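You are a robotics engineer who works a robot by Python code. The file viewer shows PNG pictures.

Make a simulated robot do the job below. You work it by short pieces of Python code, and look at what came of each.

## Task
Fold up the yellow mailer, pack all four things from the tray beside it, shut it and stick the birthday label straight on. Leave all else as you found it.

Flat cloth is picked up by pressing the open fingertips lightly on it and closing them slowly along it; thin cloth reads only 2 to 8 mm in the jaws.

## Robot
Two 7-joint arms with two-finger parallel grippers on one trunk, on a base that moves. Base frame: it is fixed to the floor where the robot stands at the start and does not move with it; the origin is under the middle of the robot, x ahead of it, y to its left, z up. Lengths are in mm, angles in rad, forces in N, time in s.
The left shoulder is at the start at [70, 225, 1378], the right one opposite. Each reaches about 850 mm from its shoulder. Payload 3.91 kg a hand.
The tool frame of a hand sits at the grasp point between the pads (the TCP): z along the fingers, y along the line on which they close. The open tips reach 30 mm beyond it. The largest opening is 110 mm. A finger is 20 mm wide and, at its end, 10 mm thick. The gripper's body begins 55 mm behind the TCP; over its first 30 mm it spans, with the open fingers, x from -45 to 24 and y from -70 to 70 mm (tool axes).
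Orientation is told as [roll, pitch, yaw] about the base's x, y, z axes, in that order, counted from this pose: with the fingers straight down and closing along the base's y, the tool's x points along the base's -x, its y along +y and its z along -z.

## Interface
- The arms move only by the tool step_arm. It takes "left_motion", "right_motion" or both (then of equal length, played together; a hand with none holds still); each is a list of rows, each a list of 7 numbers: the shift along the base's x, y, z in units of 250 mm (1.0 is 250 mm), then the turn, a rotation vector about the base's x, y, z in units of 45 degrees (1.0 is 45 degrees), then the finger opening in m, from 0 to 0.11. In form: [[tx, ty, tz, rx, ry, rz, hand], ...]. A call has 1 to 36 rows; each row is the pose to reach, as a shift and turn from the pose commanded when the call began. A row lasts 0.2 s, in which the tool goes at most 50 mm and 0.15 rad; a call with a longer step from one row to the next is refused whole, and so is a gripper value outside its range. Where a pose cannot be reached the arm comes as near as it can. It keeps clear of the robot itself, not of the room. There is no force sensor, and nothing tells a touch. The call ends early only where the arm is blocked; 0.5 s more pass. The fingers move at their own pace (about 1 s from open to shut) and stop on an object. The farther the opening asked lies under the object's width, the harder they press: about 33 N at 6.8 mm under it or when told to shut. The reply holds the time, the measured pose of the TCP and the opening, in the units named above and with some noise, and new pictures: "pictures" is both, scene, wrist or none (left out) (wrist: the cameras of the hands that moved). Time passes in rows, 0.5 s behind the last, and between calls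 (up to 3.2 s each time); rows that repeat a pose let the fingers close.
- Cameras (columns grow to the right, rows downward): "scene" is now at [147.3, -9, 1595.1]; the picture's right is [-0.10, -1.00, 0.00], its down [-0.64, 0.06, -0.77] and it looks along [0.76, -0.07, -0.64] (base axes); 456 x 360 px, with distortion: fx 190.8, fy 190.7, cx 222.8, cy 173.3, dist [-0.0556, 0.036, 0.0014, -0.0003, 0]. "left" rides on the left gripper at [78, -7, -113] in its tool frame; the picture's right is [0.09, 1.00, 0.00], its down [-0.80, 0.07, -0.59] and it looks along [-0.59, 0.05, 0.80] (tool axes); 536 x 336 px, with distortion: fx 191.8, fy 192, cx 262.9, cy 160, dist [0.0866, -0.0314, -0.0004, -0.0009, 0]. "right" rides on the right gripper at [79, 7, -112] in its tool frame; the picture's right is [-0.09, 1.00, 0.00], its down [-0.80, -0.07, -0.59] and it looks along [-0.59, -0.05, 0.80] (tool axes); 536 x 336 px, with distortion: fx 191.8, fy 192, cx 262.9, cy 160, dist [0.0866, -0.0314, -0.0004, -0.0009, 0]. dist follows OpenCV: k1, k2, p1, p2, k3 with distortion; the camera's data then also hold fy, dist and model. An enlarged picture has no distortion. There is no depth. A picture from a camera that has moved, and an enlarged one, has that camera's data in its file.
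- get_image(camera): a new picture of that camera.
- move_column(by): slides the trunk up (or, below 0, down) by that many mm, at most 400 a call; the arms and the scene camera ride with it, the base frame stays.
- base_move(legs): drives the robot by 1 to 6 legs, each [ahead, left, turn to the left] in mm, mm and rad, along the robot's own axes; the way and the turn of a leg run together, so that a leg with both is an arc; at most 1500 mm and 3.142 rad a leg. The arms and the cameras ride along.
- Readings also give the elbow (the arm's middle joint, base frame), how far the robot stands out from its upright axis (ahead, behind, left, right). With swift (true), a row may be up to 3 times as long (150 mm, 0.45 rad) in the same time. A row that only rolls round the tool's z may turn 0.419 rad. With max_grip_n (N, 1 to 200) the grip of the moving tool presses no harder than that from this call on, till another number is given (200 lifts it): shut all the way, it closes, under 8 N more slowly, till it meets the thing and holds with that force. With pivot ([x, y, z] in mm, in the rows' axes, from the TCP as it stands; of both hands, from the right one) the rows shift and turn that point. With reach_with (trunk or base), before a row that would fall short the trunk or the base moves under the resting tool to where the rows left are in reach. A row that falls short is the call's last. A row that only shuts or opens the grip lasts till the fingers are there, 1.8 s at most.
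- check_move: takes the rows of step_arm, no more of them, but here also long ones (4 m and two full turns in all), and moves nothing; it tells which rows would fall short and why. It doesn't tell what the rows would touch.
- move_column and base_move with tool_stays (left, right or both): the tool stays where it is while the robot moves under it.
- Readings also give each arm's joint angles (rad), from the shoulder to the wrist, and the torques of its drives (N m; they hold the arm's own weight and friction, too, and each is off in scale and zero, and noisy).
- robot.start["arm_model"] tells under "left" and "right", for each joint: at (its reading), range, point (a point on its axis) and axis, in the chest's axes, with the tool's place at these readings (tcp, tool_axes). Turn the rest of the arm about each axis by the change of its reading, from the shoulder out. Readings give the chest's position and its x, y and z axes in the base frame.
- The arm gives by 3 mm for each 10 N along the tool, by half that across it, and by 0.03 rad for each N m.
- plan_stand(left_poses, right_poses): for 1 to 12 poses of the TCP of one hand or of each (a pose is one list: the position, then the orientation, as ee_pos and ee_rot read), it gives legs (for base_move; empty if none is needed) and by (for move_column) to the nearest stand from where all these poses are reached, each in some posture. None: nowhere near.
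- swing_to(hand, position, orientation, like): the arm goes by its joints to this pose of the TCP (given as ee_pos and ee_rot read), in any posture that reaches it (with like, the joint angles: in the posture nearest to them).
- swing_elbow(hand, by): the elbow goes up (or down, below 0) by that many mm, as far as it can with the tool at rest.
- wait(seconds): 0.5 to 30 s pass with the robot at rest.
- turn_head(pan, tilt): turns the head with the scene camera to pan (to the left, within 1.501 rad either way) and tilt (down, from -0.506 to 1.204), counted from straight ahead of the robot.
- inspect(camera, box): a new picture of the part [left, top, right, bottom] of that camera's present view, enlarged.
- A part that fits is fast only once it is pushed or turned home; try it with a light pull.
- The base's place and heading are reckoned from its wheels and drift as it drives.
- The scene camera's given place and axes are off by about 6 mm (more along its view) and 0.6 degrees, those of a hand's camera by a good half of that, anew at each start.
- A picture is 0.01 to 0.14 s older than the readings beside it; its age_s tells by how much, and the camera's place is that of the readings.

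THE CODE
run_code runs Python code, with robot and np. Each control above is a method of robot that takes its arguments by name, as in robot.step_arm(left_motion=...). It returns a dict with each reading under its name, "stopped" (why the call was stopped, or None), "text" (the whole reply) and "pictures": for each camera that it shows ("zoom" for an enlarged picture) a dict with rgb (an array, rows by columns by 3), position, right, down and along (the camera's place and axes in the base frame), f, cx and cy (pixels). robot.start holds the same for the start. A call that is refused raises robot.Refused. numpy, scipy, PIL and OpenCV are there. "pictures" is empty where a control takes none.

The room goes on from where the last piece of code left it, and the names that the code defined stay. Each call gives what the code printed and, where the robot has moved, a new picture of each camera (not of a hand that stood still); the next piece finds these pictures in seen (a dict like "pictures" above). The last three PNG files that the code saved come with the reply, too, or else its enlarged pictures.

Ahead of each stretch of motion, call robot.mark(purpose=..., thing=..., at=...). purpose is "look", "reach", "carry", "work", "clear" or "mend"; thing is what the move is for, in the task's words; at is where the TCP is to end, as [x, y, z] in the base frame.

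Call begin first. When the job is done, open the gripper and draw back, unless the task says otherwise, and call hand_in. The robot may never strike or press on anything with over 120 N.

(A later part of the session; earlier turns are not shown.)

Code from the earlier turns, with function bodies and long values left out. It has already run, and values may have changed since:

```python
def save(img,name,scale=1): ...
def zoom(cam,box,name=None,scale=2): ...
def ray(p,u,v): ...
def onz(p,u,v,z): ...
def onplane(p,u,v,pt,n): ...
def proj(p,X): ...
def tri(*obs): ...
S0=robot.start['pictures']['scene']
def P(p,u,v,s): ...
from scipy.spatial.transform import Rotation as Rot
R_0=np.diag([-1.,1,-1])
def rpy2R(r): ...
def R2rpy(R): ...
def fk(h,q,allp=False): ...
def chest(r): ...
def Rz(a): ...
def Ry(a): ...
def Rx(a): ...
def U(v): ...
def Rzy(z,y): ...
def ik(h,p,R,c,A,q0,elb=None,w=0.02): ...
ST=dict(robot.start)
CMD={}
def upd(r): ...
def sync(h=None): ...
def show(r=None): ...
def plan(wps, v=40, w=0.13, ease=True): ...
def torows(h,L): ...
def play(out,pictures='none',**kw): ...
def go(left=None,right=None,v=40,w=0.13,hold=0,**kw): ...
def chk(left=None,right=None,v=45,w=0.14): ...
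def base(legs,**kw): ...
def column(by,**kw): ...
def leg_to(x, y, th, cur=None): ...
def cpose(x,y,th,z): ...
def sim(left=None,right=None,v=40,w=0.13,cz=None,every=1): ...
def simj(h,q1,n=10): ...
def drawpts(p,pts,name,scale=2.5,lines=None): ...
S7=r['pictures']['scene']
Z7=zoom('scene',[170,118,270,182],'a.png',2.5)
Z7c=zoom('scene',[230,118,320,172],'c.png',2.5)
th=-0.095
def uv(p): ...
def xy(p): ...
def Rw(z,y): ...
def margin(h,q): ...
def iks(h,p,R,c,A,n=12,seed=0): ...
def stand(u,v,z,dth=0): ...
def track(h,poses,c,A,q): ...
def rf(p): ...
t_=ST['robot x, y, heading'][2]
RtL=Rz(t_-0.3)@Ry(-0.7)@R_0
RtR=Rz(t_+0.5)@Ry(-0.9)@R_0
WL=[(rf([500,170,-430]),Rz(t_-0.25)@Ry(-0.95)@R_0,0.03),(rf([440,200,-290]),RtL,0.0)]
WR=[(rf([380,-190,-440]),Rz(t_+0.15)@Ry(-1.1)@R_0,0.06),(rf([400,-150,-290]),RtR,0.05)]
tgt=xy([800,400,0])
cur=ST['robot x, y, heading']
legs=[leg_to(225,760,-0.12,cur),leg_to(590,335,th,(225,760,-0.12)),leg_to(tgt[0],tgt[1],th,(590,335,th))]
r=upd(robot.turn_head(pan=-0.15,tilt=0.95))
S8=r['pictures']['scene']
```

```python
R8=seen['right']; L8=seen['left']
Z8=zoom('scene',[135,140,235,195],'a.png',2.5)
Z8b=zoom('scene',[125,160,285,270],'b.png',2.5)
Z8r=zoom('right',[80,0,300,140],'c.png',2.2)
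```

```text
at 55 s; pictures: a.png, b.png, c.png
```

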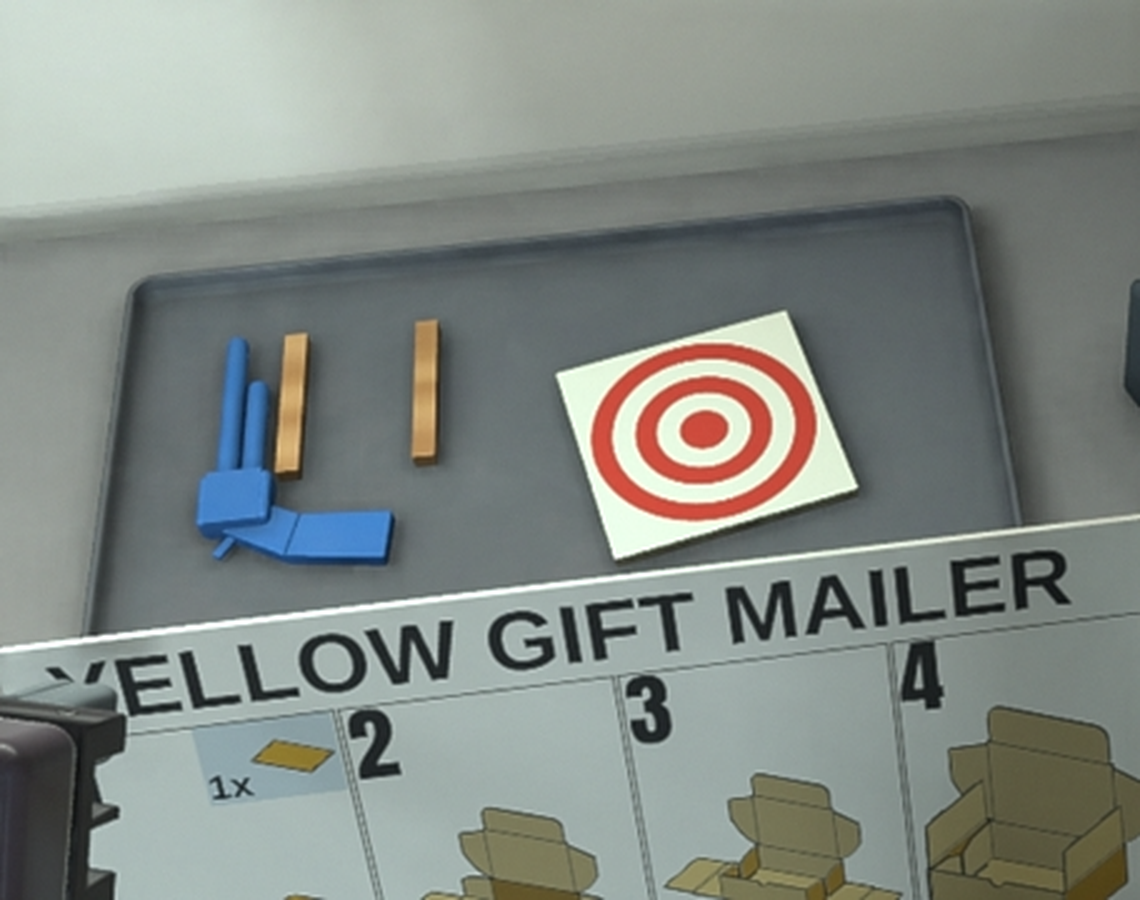

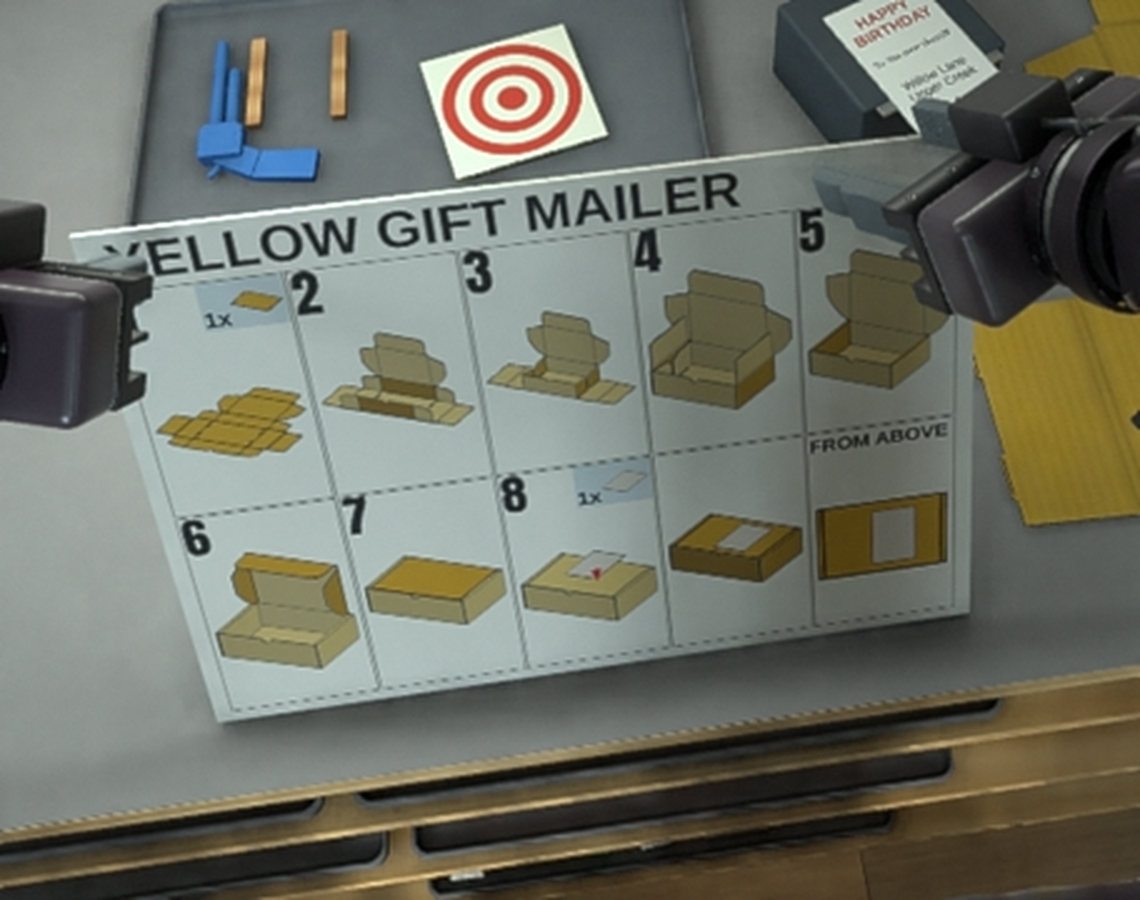

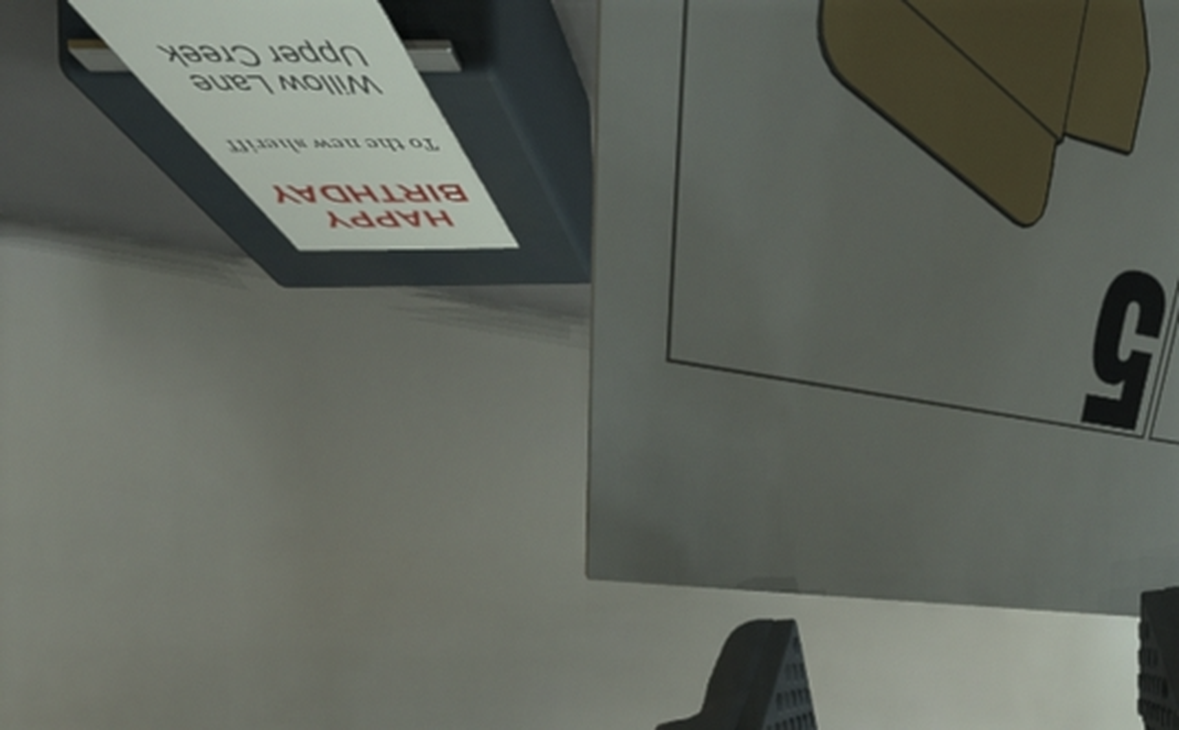

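```python
def T(*o):
    X,e=tri(*o); return uv(X),e
print('TL',T(P(Z8b,70,233,2.5),(L8,300.5,136)))
print('g5',T(P(Z8b,797,209,2.5),P(Z8r,1143,436,2.2)))
print('label',T(P(Z8b,822,18,2.5),P(Z8r,518,247,2.2)))
print('blue muzzle?',T(P(Z8,390,563,2.5),(L8,303,72)))
for z in (775,785):
    print(z,'BL',uv(onz(*P(Z8b,218,722,2.5),z)),'BR',uv(onz(*P(Z8b,969,613,2.5),z)),'edge',uv(onz(*P(Z8b,20,830,2.5),z)),uv(onz(*P(Z8b,1120,668,2.5),z)),'flap',uv(onz(*P(Z8b,1026,524,2.5),z)))
    print([uv(onz(*P(S8,u,v,2.5),z)) for u,v in [(40,714),(1010,566),(838,326),(186,391)]])
for z in (1045,1053): print('TR',uv(onz(*P(Z8r,587,577,2.2),z)),'TL',uv(onz(*P(Z8b,70,233,2.5),z)),'top',uv(onz(*P(Z8b,900,139,2.5),z)))
```

```text
TL (array([1314.2,  633.1, 1066.9]), [1.4, 1.4])
g5 (array([1300.4,  303.4, 1035.8]), [5.1, 5.1])
label (array([1568.6,  229.9,  862.7]), [4.9, 4.9])
blue muzzle? (array([1528.7,  610. ,  813. ]), [23.1, 23.1])
775 BL [1170.   641.3  775. ] BR [1175.1  203.   775. ] edge [1127.3  743.8  775. ] [1133.1  123.6  775. ] flap [1223.6  154.7  775. ]
[array([1128.1, 1135.5,  775. ]), array([1144.9, -435.2,  775. ]), array([1771.9, -426.2,  775. ]), array([1756.2, 1140.5,  775. ])]
785 BL [1167.3  638.2  785. ] BR [1172.4  205.3  785. ] edge [1125.2  739.5  785. ] [1131.   126.9  785. ] flap [1220.3  157.7  785. ]
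[array([1126. , 1126.3,  785. ]), array([1142.6, -425. ,  785. ]), array([1761.8, -416.1,  785. ]), array([1746.3, 1131.3,  785. ])]
TR [1360.4  224.2 1045. ] TL [1330.2  644.8 1045. ] top [1334.   244.1 1045. ]
TR [1333.4  220.5 1053. ] TL [1324.7  641.1 1053. ] top [1328.4  246.3 1053. ]
at 55 s; pictures: none, as the robot has not moved
```

```python
def simv(left=None,right=None,v=40,w=0.13,every=1):
    wps={h:L for h,L in (('left',left),('right',right)) if L is not None}
    out=plan(wps,v,w); c,A=chest(ST); res={}
    for h,L in out.items():
        q=np.array(ST[h+'_joint angles'])
        for i,(p,R,o) in enumerate(L):
            q,e,er,pts=ik(h,p,R,c,A,q)
            if i%every==0 or i==len(L)-1: print(h[0],i,uv(p),np.round(q,2).tolist(),'%.1f %.3f'%(e,er),'elb',uv(pts[3]),'w',uv(pts[5]))
        res[h]=q
    return res
def mix(Ra,Rb,s): return Rot.from_rotvec(s*Rot.from_matrix(Rb@Ra.T).as_rotvec()).as_matrix()@Ra
an=np.radians(28.4); nrm=U([-np.cos(an),0,np.sin(an)]); upS=U([np.sin(an),0,np.cos(an)])
a=1.35
Rsh=Rw(-upS*np.cos(a)+np.array([0,1,0])*np.sin(a),nrm)
print(uv(CMD['right'][0]),uv(CMD['left'][0]))
WR=[(xy([1275,140,1075]),mix(CMD['right'][1],Rsh,0.6),0.05),(xy([1270,150,965]),Rsh,0.05)]
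WL=[(xy([1265,700,1115]),),(xy([1270,790,1130]),)]
simv(right=WR+[(xy([1270,222,965]),),(xy([1270,670,965]),)],every=2); chk(right=WR+[(xy([1270,222,965]),),(xy([1270,670,965]),)],left=WL+[(None,),(None,)])
```

```text
[1280.3  257.7 1098.5] [1264.4  609.6 1097.2]
r 0 [1279.4  238.1 1094.6] [0.88, 1.44, -1.42, 2.29, -0.22, -0.34, 1.39] 0.0 0.000 elb [ 956.  -114.7 1349.7] w [1160.5  145.6 1210.4]
r 2 [1277.7  198.9 1086.7] [0.87, 1.53, -1.42, 2.13, -0.21, 0.13, 1.33] 0.0 0.000 elb [ 934.5 -119.4 1367. ] w [1183.1   72.6 1192.7]
r 4 [1275.9  159.6 1078.9] [0.87, 1.52, -1.43, 1.91, -0.26, 0.55, 1.26] 0.0 0.000 elb [ 937.  -119.  1364.8] w [1210.7    6.  1169.9]
r 6 [1273.7  142.5 1047.5] [0.87, 1.37, -1.47, 1.64, -0.36, 0.89, 1.11] 0.0 0.000 elb [ 969.7 -109.9 1336.3] w [1241.4  -30.5 1119.2]
r 8 [1271.2  147.5  992.5] [0.94, 1.11, -1.66, 1.28, -0.43, 1.2, 0.94] 0.0 0.000 elb [1028.6  -78.4 1295. ] w [1273.6  -36.1 1041.4]
r 10 [1270.  186.  965.] [0.93, 0.94, -1.73, 1.14, -0.39, 1.29, 0.93] 0.0 0.000 elb [1059.3  -49.  1268.5] w [1289.8    0.6 1001.6]
r 12 [1270.   259.3  965. ] [0.88, 0.89, -1.64, 1.25, -0.36, 1.11, 0.99] 0.0 0.000 elb [1063.4  -37.8 1253.6] w [1289.8   73.9 1001.6]
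r 14 [1270.  334.  965.] [0.84, 0.79, -1.58, 1.31, -0.33, 0.95, 1.05] 0.0 0.000 elb [1074.7  -15.7 1234.8] w [1289.8  148.6 1001.6]
r 16 [1270.   408.7  965. ] [0.82, 0.65, -1.56, 1.3, -0.31, 0.82, 1.09] 0.0 0.000 elb [1090.    17.4 1215.2] w [1289.8  223.3 1001.6]
r 18 [1270.   483.3  965. ] [0.82, 0.48, -1.55, 1.24, -0.29, 0.72, 1.12] 0.0 0.000 elb [1105.5   61.8 1197.7] w [1289.8  297.9 1001.6]
r 20 [1270.  558.  965.] [0.82, 0.29, -1.55, 1.12, -0.28, 0.65, 1.14] 0.0 0.000 elb [1117.8  117.6 1185.3] w [1289.8  372.6 1001.6]
r 22 [1270.   632.7  965. ] [0.82, 0.06, -1.56, 0.92, -0.27, 0.62, 1.16] 0.0 0.000 elb [1123.   186.  1181.7] w [1289.8  447.3 1001.6]
r 23 [1270.  670.  965.] [0.83, -0.08, -1.57, 0.77, -0.25, 0.64, 1.17] 0.0 0.000 elb [1120.9  226.8 1184.9] w [1289.8  484.6 1001.6]
21 rows: every row is in reach
at 55 s; pictures: scene
```

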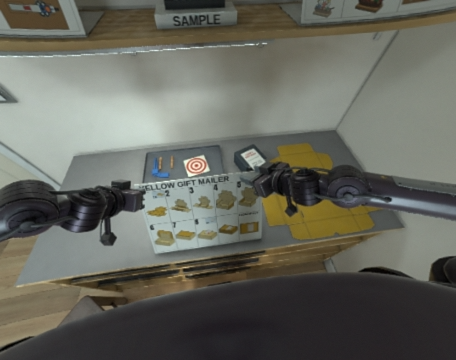

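```python
robot.mark(purpose='reach',thing='instruction sheet that hides the tray',at=list(xy([1270,155,965])))
WR=[(xy([1262,140,1108]),mix(CMD['right'][1],Rsh,0.5),0.05),(xy([1270,150,965]),Rsh,0.05)]
r=go(right=WR,left=WL); show(r)
```

```text
left [1340.5  666.1 1129.9] rot [0.0, -0.7, -0.375] open 0.1 err [ 1.3  0.1 -0.1] 0.000 elbow [921.1, 837.4, 1393.5]
   q [1.386, 1.81, -1.609, 2.183, -0.661, -0.108, 1.56] tau [5.24, 1.41, 9.84, 2.26, 1.19, -0.05, 0.1]
right [1278.7   31.1  965.3] rot [1.197, -1.03, 0.338] open 49.4 err [0.2 2.2 0.3] 0.006 elbow [1050.9, -152.4, 1274.1]
   q [0.948, 0.96, -1.728, 1.073, -0.548, 1.367, 0.777] tau [14.57, 6.94, 4.69, -0.09, 0.52, 1.26, 0.0]
t 58.4 base [859.3, 323.1, -0.078] out [504.0, 265.0, 584.0, 526.0] chest [868.4, 321.6, 1384.0]
at 58 s; pictures: scene, right, left
```

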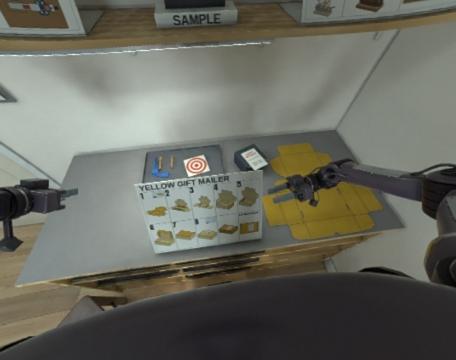

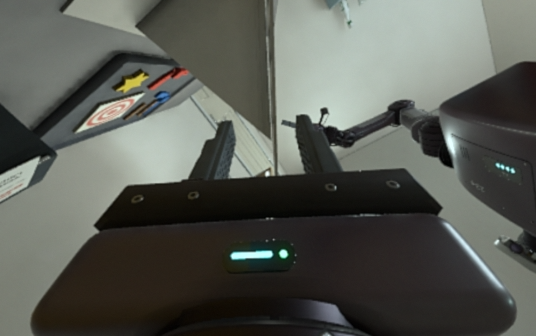

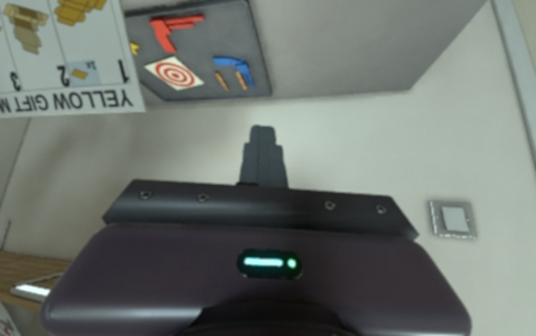

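```python
R9=seen['right']; S9=seen['scene']
for px in [(273,140),(270.5,60)]:
    X=uv(onplane(R9,*px,xy([0,210,0]),xy([0,1,0]))); print(X,(X-[1270,0,965])@nrm)
Z9=zoom('scene',[235,160,315,225],'a.png',2.5)
```

```text
[1266.3  210.   975.9] 8.440156185987888
[1230.8  210.   915.8] 11.05695325725141
at 58 s; pictures: a.png
```

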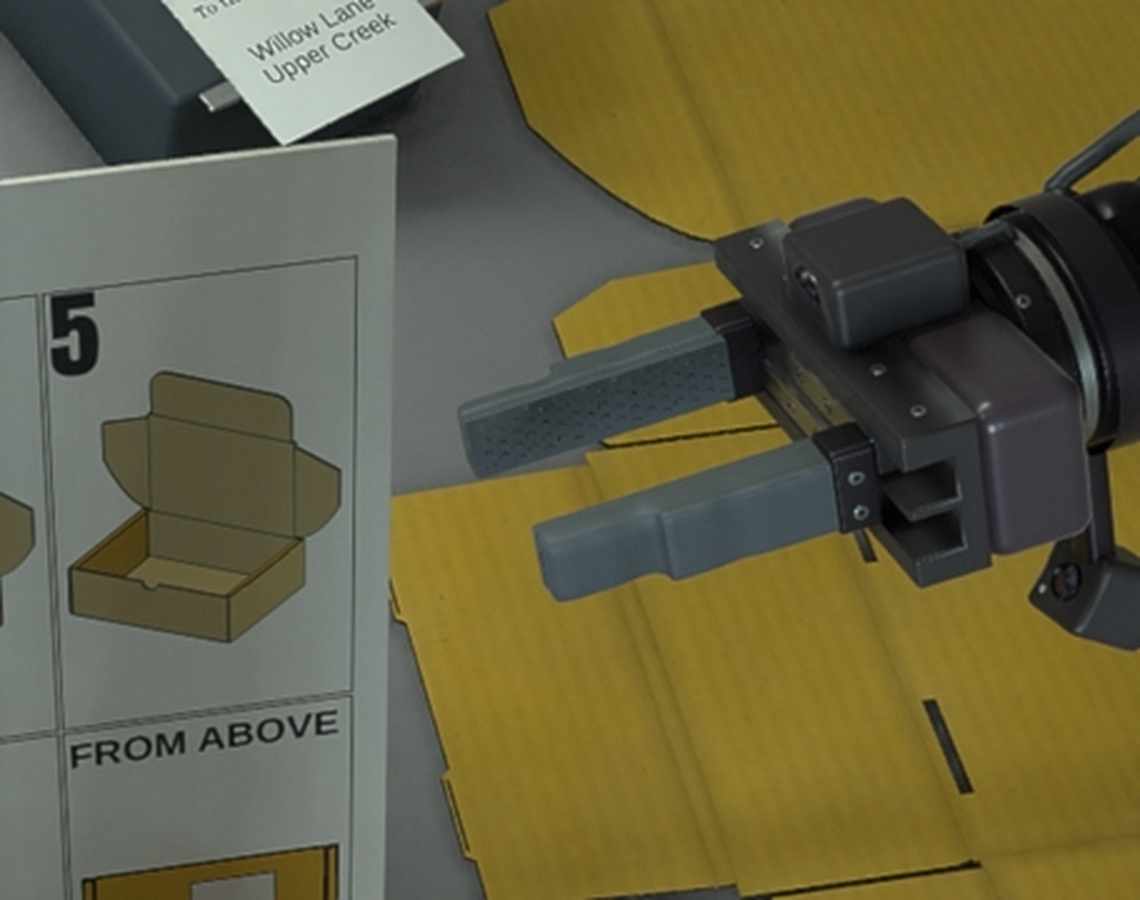

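```python
gs=np.array([1270,220,965])+8*nrm
Zsheet0=zoom('scene',[125,135,285,265])
robot.mark(purpose='reach',thing='instruction sheet that hides the tray',at=list(xy(gs)))
r=go(right=[(xy(gs-[0,35,0]),),(xy(gs),None,0.035)],v=[35,20])
r=go(right=[(None,None,0.0)]); show(r)
```

```text
left [1340.3  666.2 1129.9] rot [0.0, -0.7, -0.375] open 0.1 err [ 1.1  0.2 -0.1] 0.000 elbow [919.8, 840.1, 1389.9]
   q [1.384, 1.806, -1.613, 2.18, -0.656, -0.108, 1.559] tau [4.78, 1.14, 9.72, 2.21, 1.25, -0.12, 0.11]
right [1278.2  100.   968.7] rot [1.205, -1.021, 0.332] open 2.8 err [ 0.1  0.8 -0.1] 0.015 elbow [1045.6, -153.2, 1260.8]
   q [0.866, 0.958, -1.609, 1.251, -0.475, 1.178, 0.895] tau [14.79, 6.52, 5.25, 0.53, 1.11, 0.62, -0.56]
t 61.3 base [859.3, 323.0, -0.078] out [498.0, 265.0, 585.0, 523.0] chest [867.7, 321.1, 1386.1]
at 61 s; pictures: scene, right, 077_zoom.png
```

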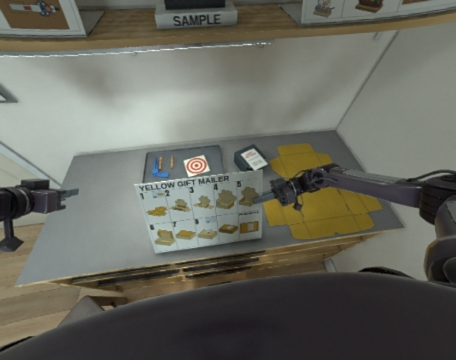

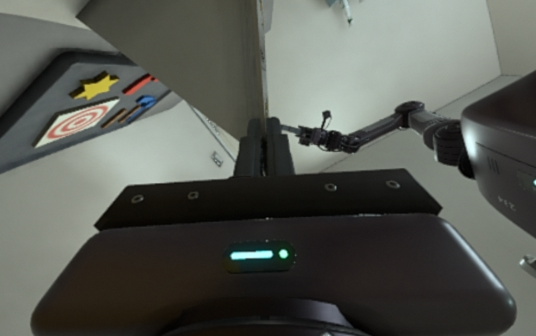

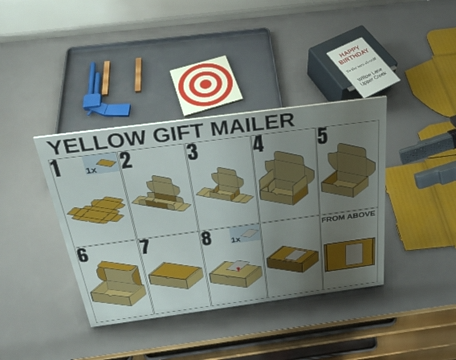

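```python
robot.mark(purpose='carry',thing='instruction sheet, out of the way',at=list(xy(gs+[-4,445,0])))
r=go(right=[(xy(gs+[0,20,0]),)],v=10,pictures='scene'); show(r)
Zt=zoom('scene',[125,135,285,265],'a.png',1.5)
```

```text
left [1340.6  666.1 1129.8] rot [-0.001, -0.7, -0.375] open 0.1 err [ 1.4  0.1 -0.2] 0.001 elbow [919.8, 840.1, 1389.9]
   q [1.384, 1.808, -1.611, 2.18, -0.658, -0.108, 1.559] tau [5.15, 2.03, 9.66, 2.6, 1.29, -0.12, 0.09]
right [1280.5  117.3  969.3] rot [1.201, -1.023, 0.335] open 2.8 err [ 0.5 -1.8  0.5] 0.012 elbow [1047.6, -147.7, 1258.2]
   q [0.85, 0.941, -1.583, 1.278, -0.469, 1.131, 0.911] tau [12.9, 5.52, 5.25, 1.55, 1.07, 0.65, -0.52]
t 62.1 base [859.3, 323.0, -0.078] out [500.0, 265.0, 585.0, 519.0] chest [868.1, 321.1, 1386.0]
at 62 s; pictures: scene, right, a.png
```

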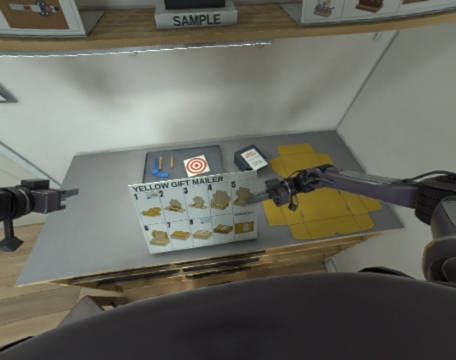

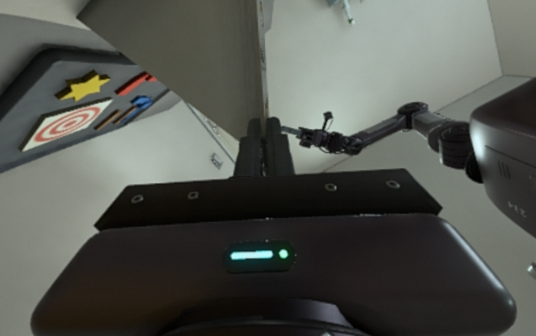

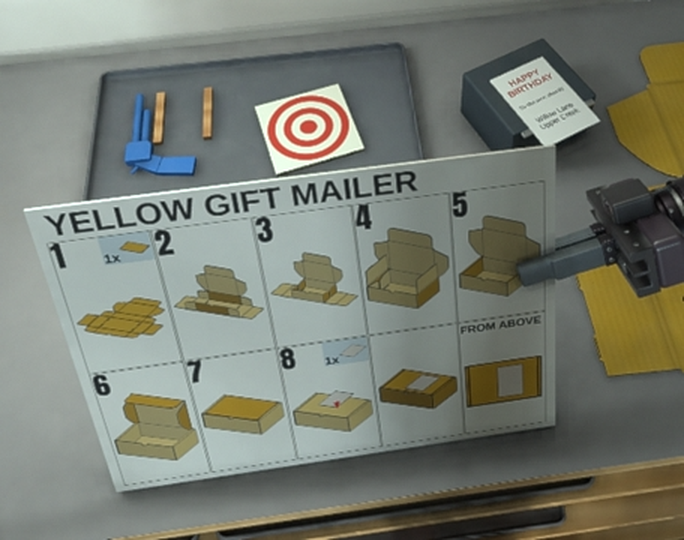

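```python
r=go(right=[(xy(gs+[0,50,0]),),(xy(gs+[-3,415,0]),),(xy(gs+[-4,445,0]),)],v=[16,28,15]); show(r)
Zt=zoom('scene',[0,135,285,300],'a.png',2.5)
```

```text
left [1339.8  666.9 1129. ] rot [-0.001, -0.7, -0.373] open 0.1 err [ 0.6  0.9 -1. ] 0.002 elbow [919.8, 840.1, 1389.9]
   q [1.384, 1.806, -1.611, 2.183, -0.658, -0.112, 1.56] tau [5.01, 1.55, 9.68, 2.78, 1.23, -0.24, 0.14]
right [1316.2  544.4  969.7] rot [1.205, -1.02, 0.331] open 2.8 err [-0.2  1.8  0.9] 0.016 elbow [1130.7, 102.0, 1176.0]
   q [0.777, -0.014, -1.463, 0.887, -0.358, 0.565, 1.072] tau [14.67, -3.6, 3.36, 4.49, 1.13, 0.14, -0.62]
t 66.2 base [859.3, 323.0, -0.078] out [506.0, 265.0, 587.0, 278.0] chest [868.0, 325.2, 1386.4]
at 66 s; pictures: scene, right, a.png
```

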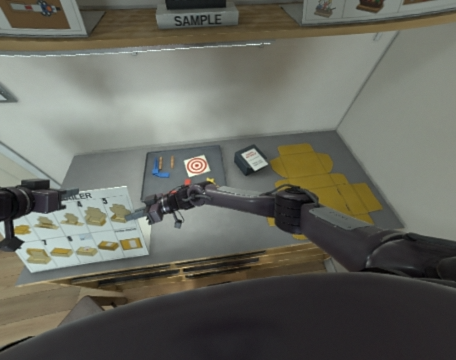

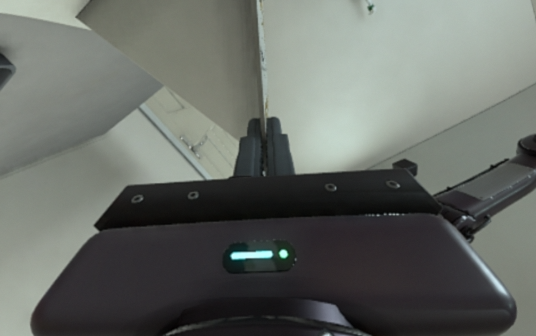

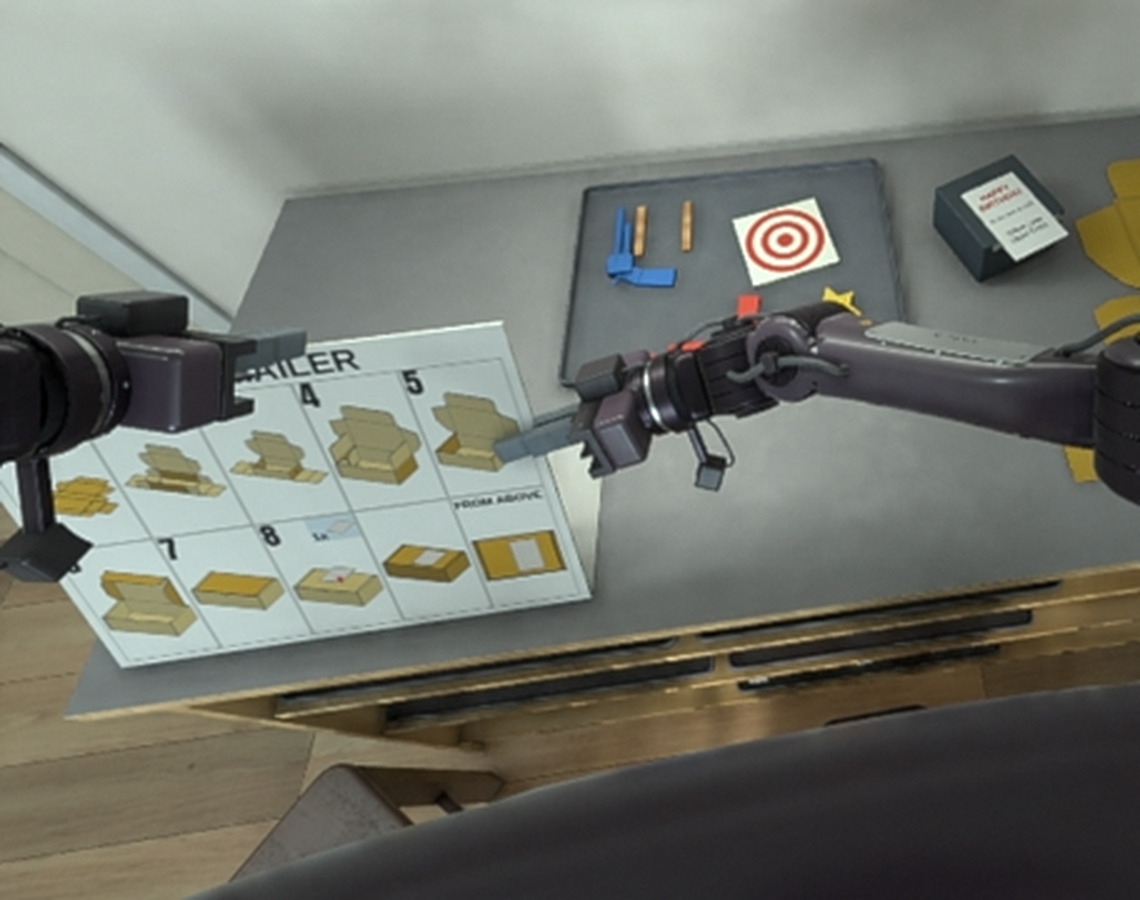

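```python
def RL(tv=0,tu=0,yaw=0):  # left hand, closing along u; tv: tip leans toward -v ; tu: tip leans toward +u
    return Rz(th)@Ry(-tu)@Rx(-tv)@Rz(-np.pi/2+yaw)@R_0
def RR(tv=0,tu=0,yaw=0):  # right hand, closing along u; tv: tip leans toward +v
    return Rz(th)@Ry(-tu)@Rx(tv)@Rz(np.pi/2+yaw)@R_0
print(uv(RL(.4)[:,2])*100,uv(RR(.4,.2)[:,2])*100,uv(RR()[:,0]))
WR=[(xy(gs+[-4,350,0]),None,0.05),(xy([1230,300,930]),mix(Rsh,RR(),0.6),0.08),(xy([1190,130,890]),RR(),0.11)]
WL=[(xy([1270,720,1130]),),(xy([1260,480,1060]),mix(CMD['left'][1],RL(.45),0.6)),(xy([1255,320,900]),RL(.45))]
q=simv(left=WL,right=WR,every=3); chk(left=WL,right=WR)
```

```text
[ -0.  -38.9 -92.1] [ 18.3  38.9 -90.3] [-0. -1.  0.]
l 0 [1270.   766.7 1130. ] [1.38, 1.75, -1.61, 2.21, -0.67, -0.18, 1.61] 0.0 0.000 elb [ 851.4  930.7 1390.9] w [1152.3  800.4 1275.3]
l 3 [1268.6  685.7 1120. ] [1.37, 1.58, -1.62, 2.29, -0.7, -0.32, 1.68] 0.0 0.000 elb [ 901.   933.2 1381.1] w [1157.2  729.4 1267.6]
l 6 [1264.3  582.9 1090. ] [1.35, 1.27, -1.66, 2.24, -0.75, -0.34, 1.58] 0.0 0.000 elb [ 989.9  915.6 1360.5] w [1177.9  651.1 1244.8]
l 9 [1260.  480. 1060.] [1.35, 0.9, -1.69, 2.08, -0.81, -0.31, 1.49] 0.0 0.000 elb [1082.9  859.5 1338.7] w [1205.4  562.9 1222. ]
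l 12 [1257.5  400.   980. ] [1.25, 0.56, -1.78, 1.77, -0.74, -0.25, 1.26] 0.0 0.000 elb [1137.7  781.4 1299.1] w [1230.1  486.4 1147. ]
l 15 [1255.  320.  900.] [1.16, 0.19, -1.87, 1.33, -0.71, -0.08, 1.03] 0.0 0.000 elb [1162.4  674.9 1263.1] w [1254.9  402.7 1071.1]
r 0 [1259.   633.3  968.8] [0.77, 0.09, -1.46, 0.97, -0.37, 0.57, 1.06] 0.0 0.000 elb [1113.2  180.9 1174. ] w [1278.8  448.  1005.4]
r 3 [1254.8  531.4  963.3] [0.8, 0.39, -1.48, 1.26, -0.45, 0.52, 1.04] 0.0 0.000 elb [1109.7   90.3 1191.3] w [1278.2  352.1 1021.3]
r 6 [1242.4  415.7  946.6] [0.95, 0.66, -1.58, 1.52, -0.64, 0.33, 0.98] 0.0 0.000 elb [1107.9   18.3 1243.6] w [1270.4  268.6 1063.5]
r 9 [1230.  300.  930.] [1.08, 0.85, -1.69, 1.67, -0.83, 0.13, 0.88] 0.0 0.000 elb [1093.   -25.8 1286.6] w [1253.5  203.  1091.6]
r 12 [1210.  215.  910.] [1.13, 0.96, -1.78, 1.76, -0.92, -0.09, 0.79] 0.0 0.000 elb [1074.1  -49.  1304.9] w [1224.   165.1 1092.8]
r 15 [1190.  130.  890.] [1.14, 1.06, -1.87, 1.81, -0.94, -0.35, 0.69] 0.0 0.000 elb [1053.2  -66.3 1314.7] w [1190.   130.1 1080. ]
16 rows: every row is in reach
at 66 s; pictures: scene
```

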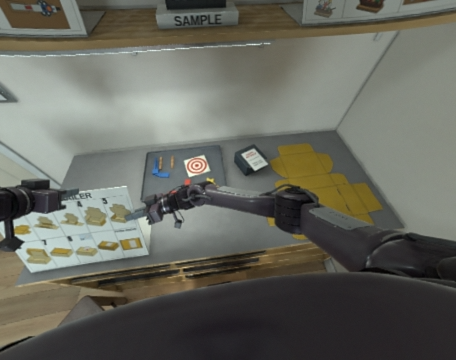

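```python
robot.mark(purpose='clear',thing='instruction sheet',at=list(xy(gs+[-4,350,0])))
r=go(right=[(None,None,0.045)])
robot.mark(purpose='reach',thing='yellow mailer',at=list(xy([1200,-100,900])))
WR=[(xy(gs+[-4,350,0]),None,0.05),(xy([1230,320,930]),mix(Rsh,RR(),0.6),0.08),(xy([1190,180,880]),RR(),0.11)]
WL=[(xy([1270,740,1130]),),(xy([1260,520,1070]),mix(CMD['left'][1],RL(.45),0.6)),(xy([1255,380,900]),RL(.45))]
r=go(left=WL,right=WR,v=[28,40,40]); show(r)
print(uv(ST['right_elbow']),uv(ST['left_elbow']))
```

```text
left [1285.8  257.9  900.8] rot [-0.003, -0.451, -1.662] open 0.1 err [ 0.4 -1.3  0.8] 0.004 elbow [1213.9, 620.1, 1264.4]
   q [1.157, 0.394, -1.845, 1.491, -0.712, -0.099, 0.96] tau [14.64, -1.37, 9.17, 4.53, 0.73, 0.05, 0.12]
right [1202.4   63.8  877.1] rot [0.0, -0.001, 1.473] open 109.9 err [ 0.7 -2.5 -2.9] 0.003 elbow [1078.1, -149.0, 1299.0]
   q [1.157, 0.915, -1.929, 1.815, -0.942, -0.4, 0.841] tau [12.99, 3.07, 5.37, 2.42, 0.03, 0.11, -0.03]
t 72.2 base [859.3, 323.0, -0.078] out [490.0, 265.0, 395.0, 529.0] chest [869.6, 319.8, 1384.7]
[1087.4  -46.1 1299. ] [1149.6  732.5 1264.4]
at 72 s; pictures: scene, right, left
```

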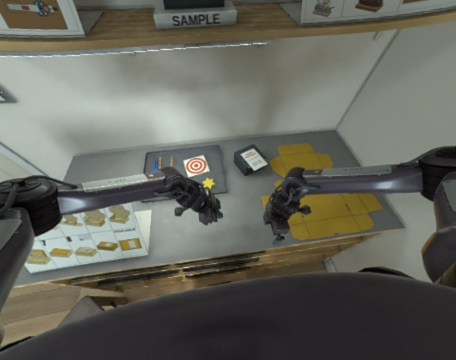

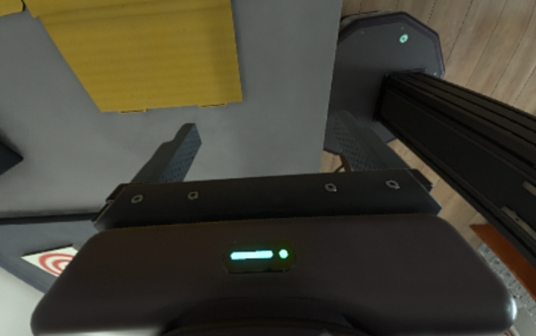

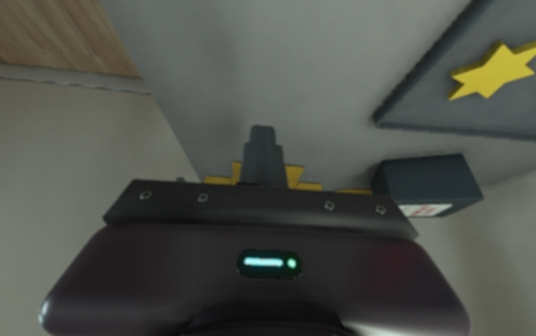

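```python
R10=seen['right']; S10=seen['scene']
Za=zoom('right',[170,50,270,125],'a.png',2)
Zb=zoom('right',[20,0,260,130],'b.png',2)
Zc=zoom('scene',[255,175,325,250],'c.png',2.2)
```

```text
at 72 s; pictures: a.png, b.png, c.png
```

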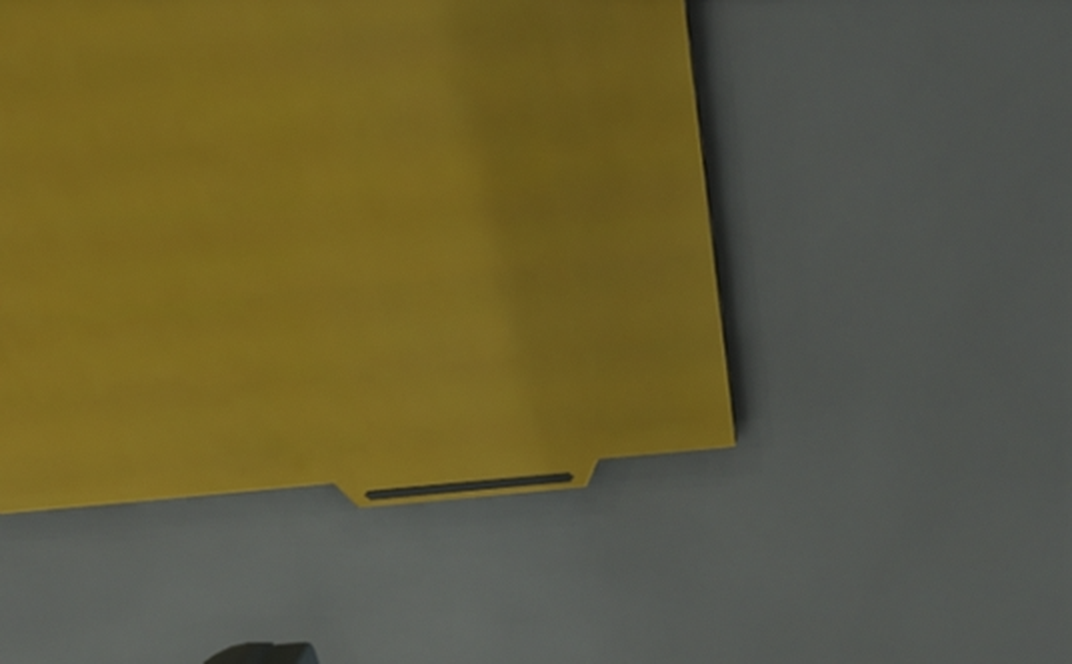

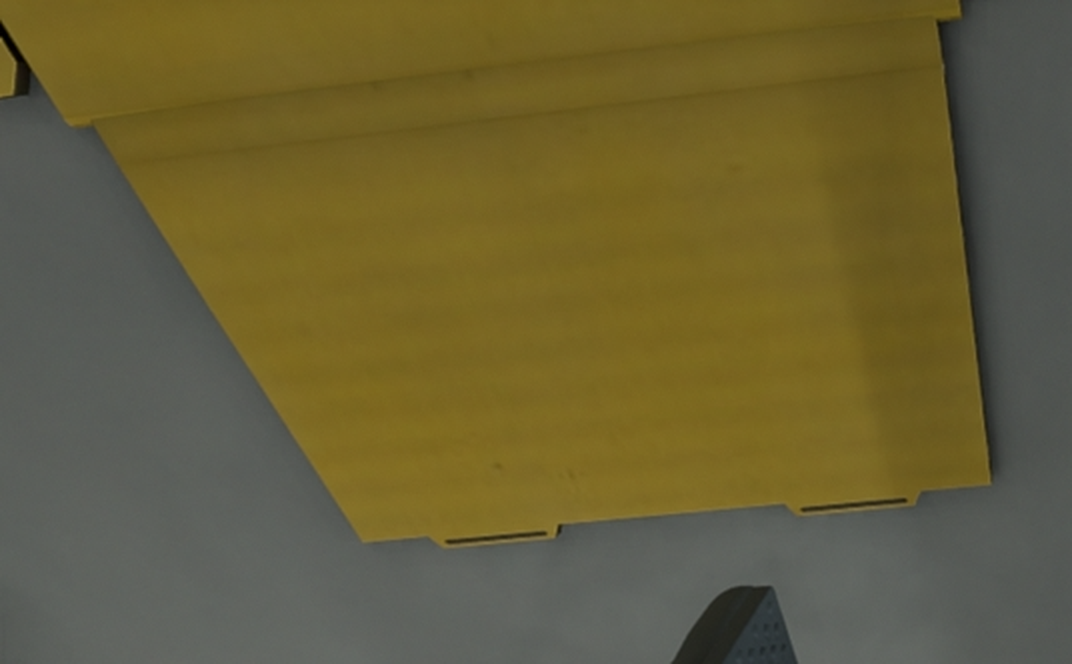

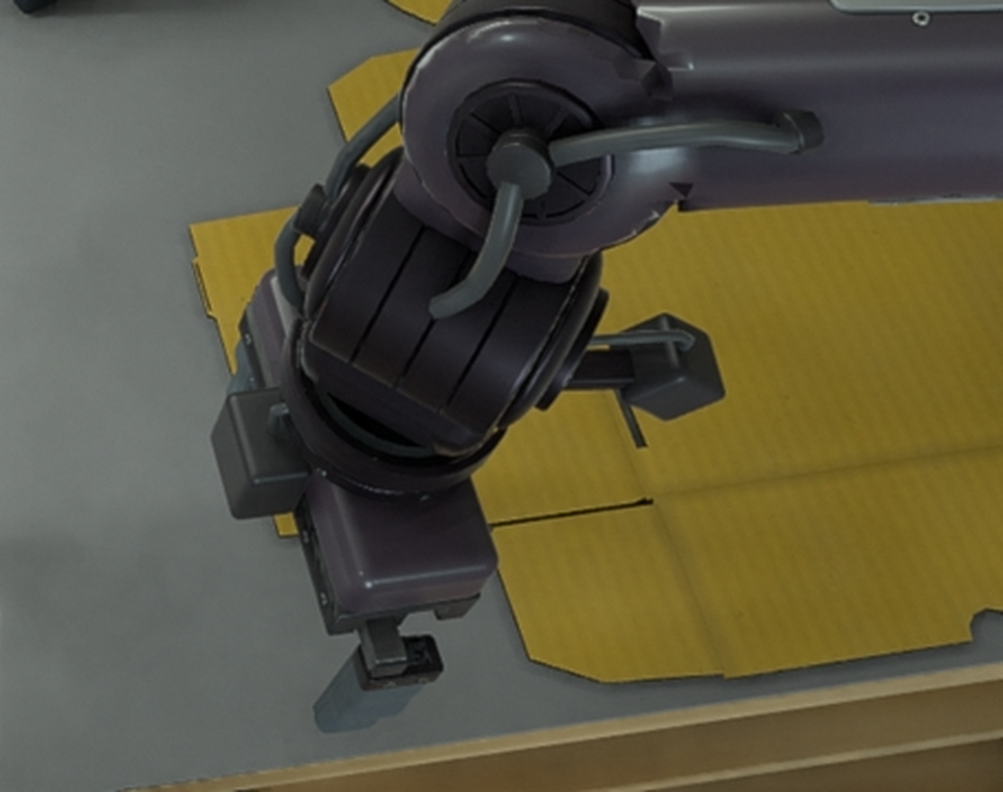

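```python
t=xy([835,147,0])
r=base([leg_to(t[0],t[1],-0.086)]); show(r); print(uv(ST['robot x, y, heading'][:2]+[0]),uv(ST['right_elbow']))
S11=r['pictures']['scene']; save(S11['rgb'],'a.png',2.5)
```

```text
left [1272.2   -7.4  899.4] rot [-0.004, -0.449, -1.664] open 0.1 err [0. 0. 0.] 0.000 elbow [1205.0, 354.5, 1263.9]
   q [1.159, 0.394, -1.845, 1.491, -0.712, -0.099, 0.962] tau [14.11, -1.13, 9.08, 4.3, 0.67, 0.08, 0.1]
right [1188.8 -202.7  877.1] rot [0.002, 0.0, 1.471] open 109.9 err [0. 0. 0.] 0.000 elbow [1063.9, -410.9, 1299.2]
   q [1.157, 0.915, -1.929, 1.815, -0.942, -0.4, 0.841] tau [13.38, 3.83, 5.23, 2.49, 0.1, 0.18, -0.07]
t 74.7 base [850.2, 58.1, -0.076] out [490.0, 265.0, 394.0, 529.0] chest [856.7, 54.0, 1385.2]
[840.9 138.5   0. ] [1098.1 -308.1 1299.2]
at 75 s; pictures: scene, right, left, a.png
```

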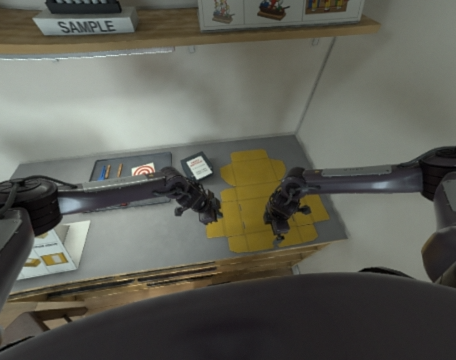

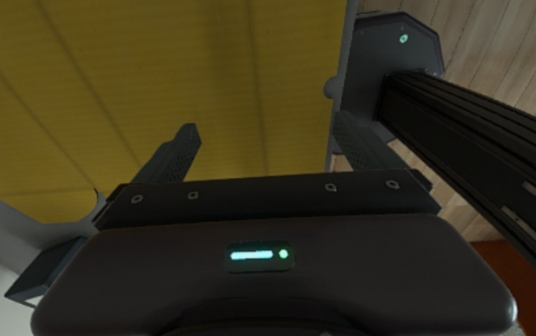

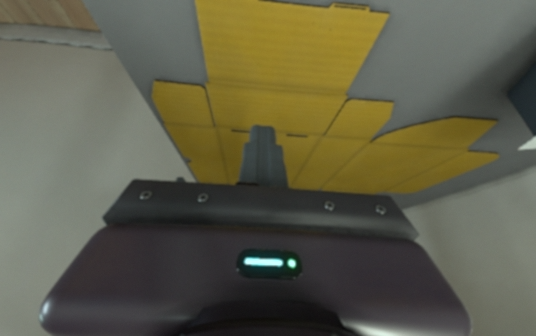

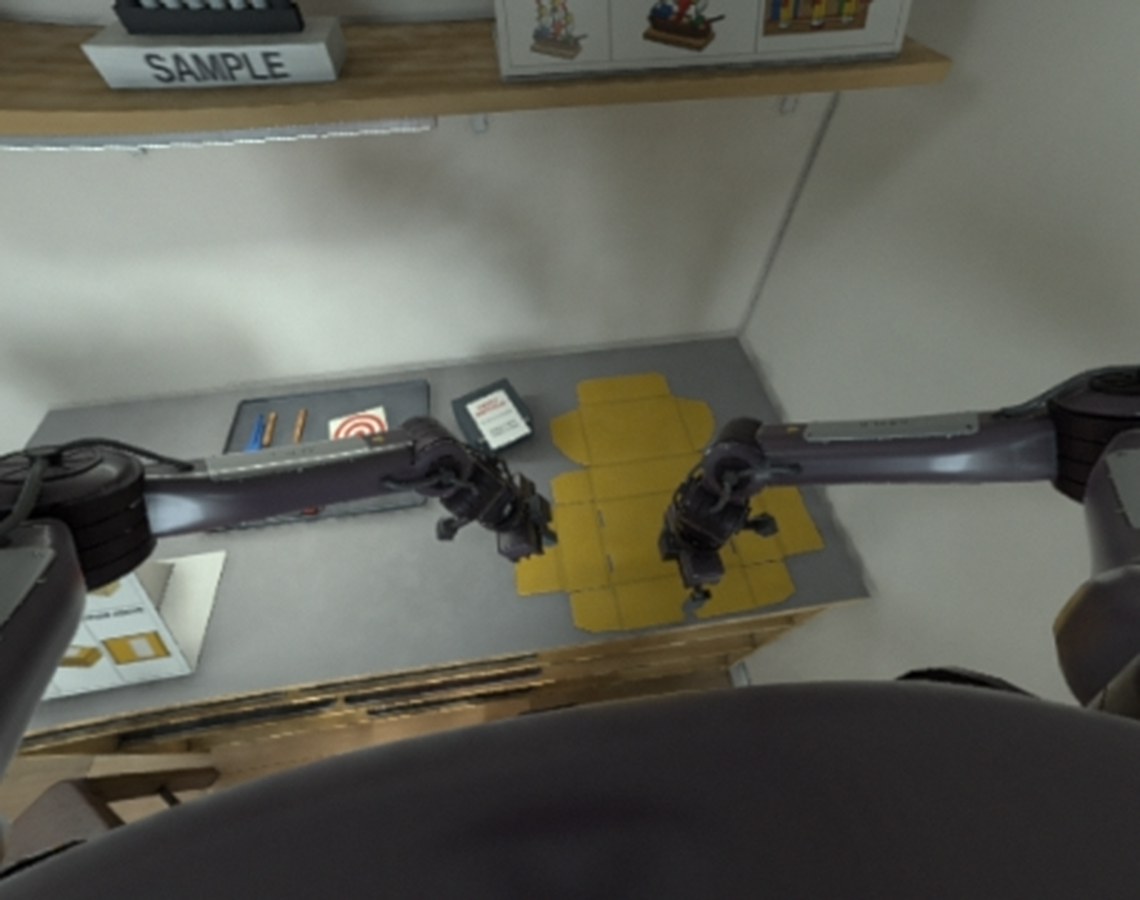

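```python
R11=seen['right']; L11=seen['left']
Za=zoom('scene',[200,142,340,256],'a.png',3)
Zb=zoom('left',[140,0,420,180],'b.png',2.5)
Zc=zoom('right',[90,0,400,200],'c.png',2.5)
```

```text
at 75 s; pictures: a.png, b.png, c.png
```

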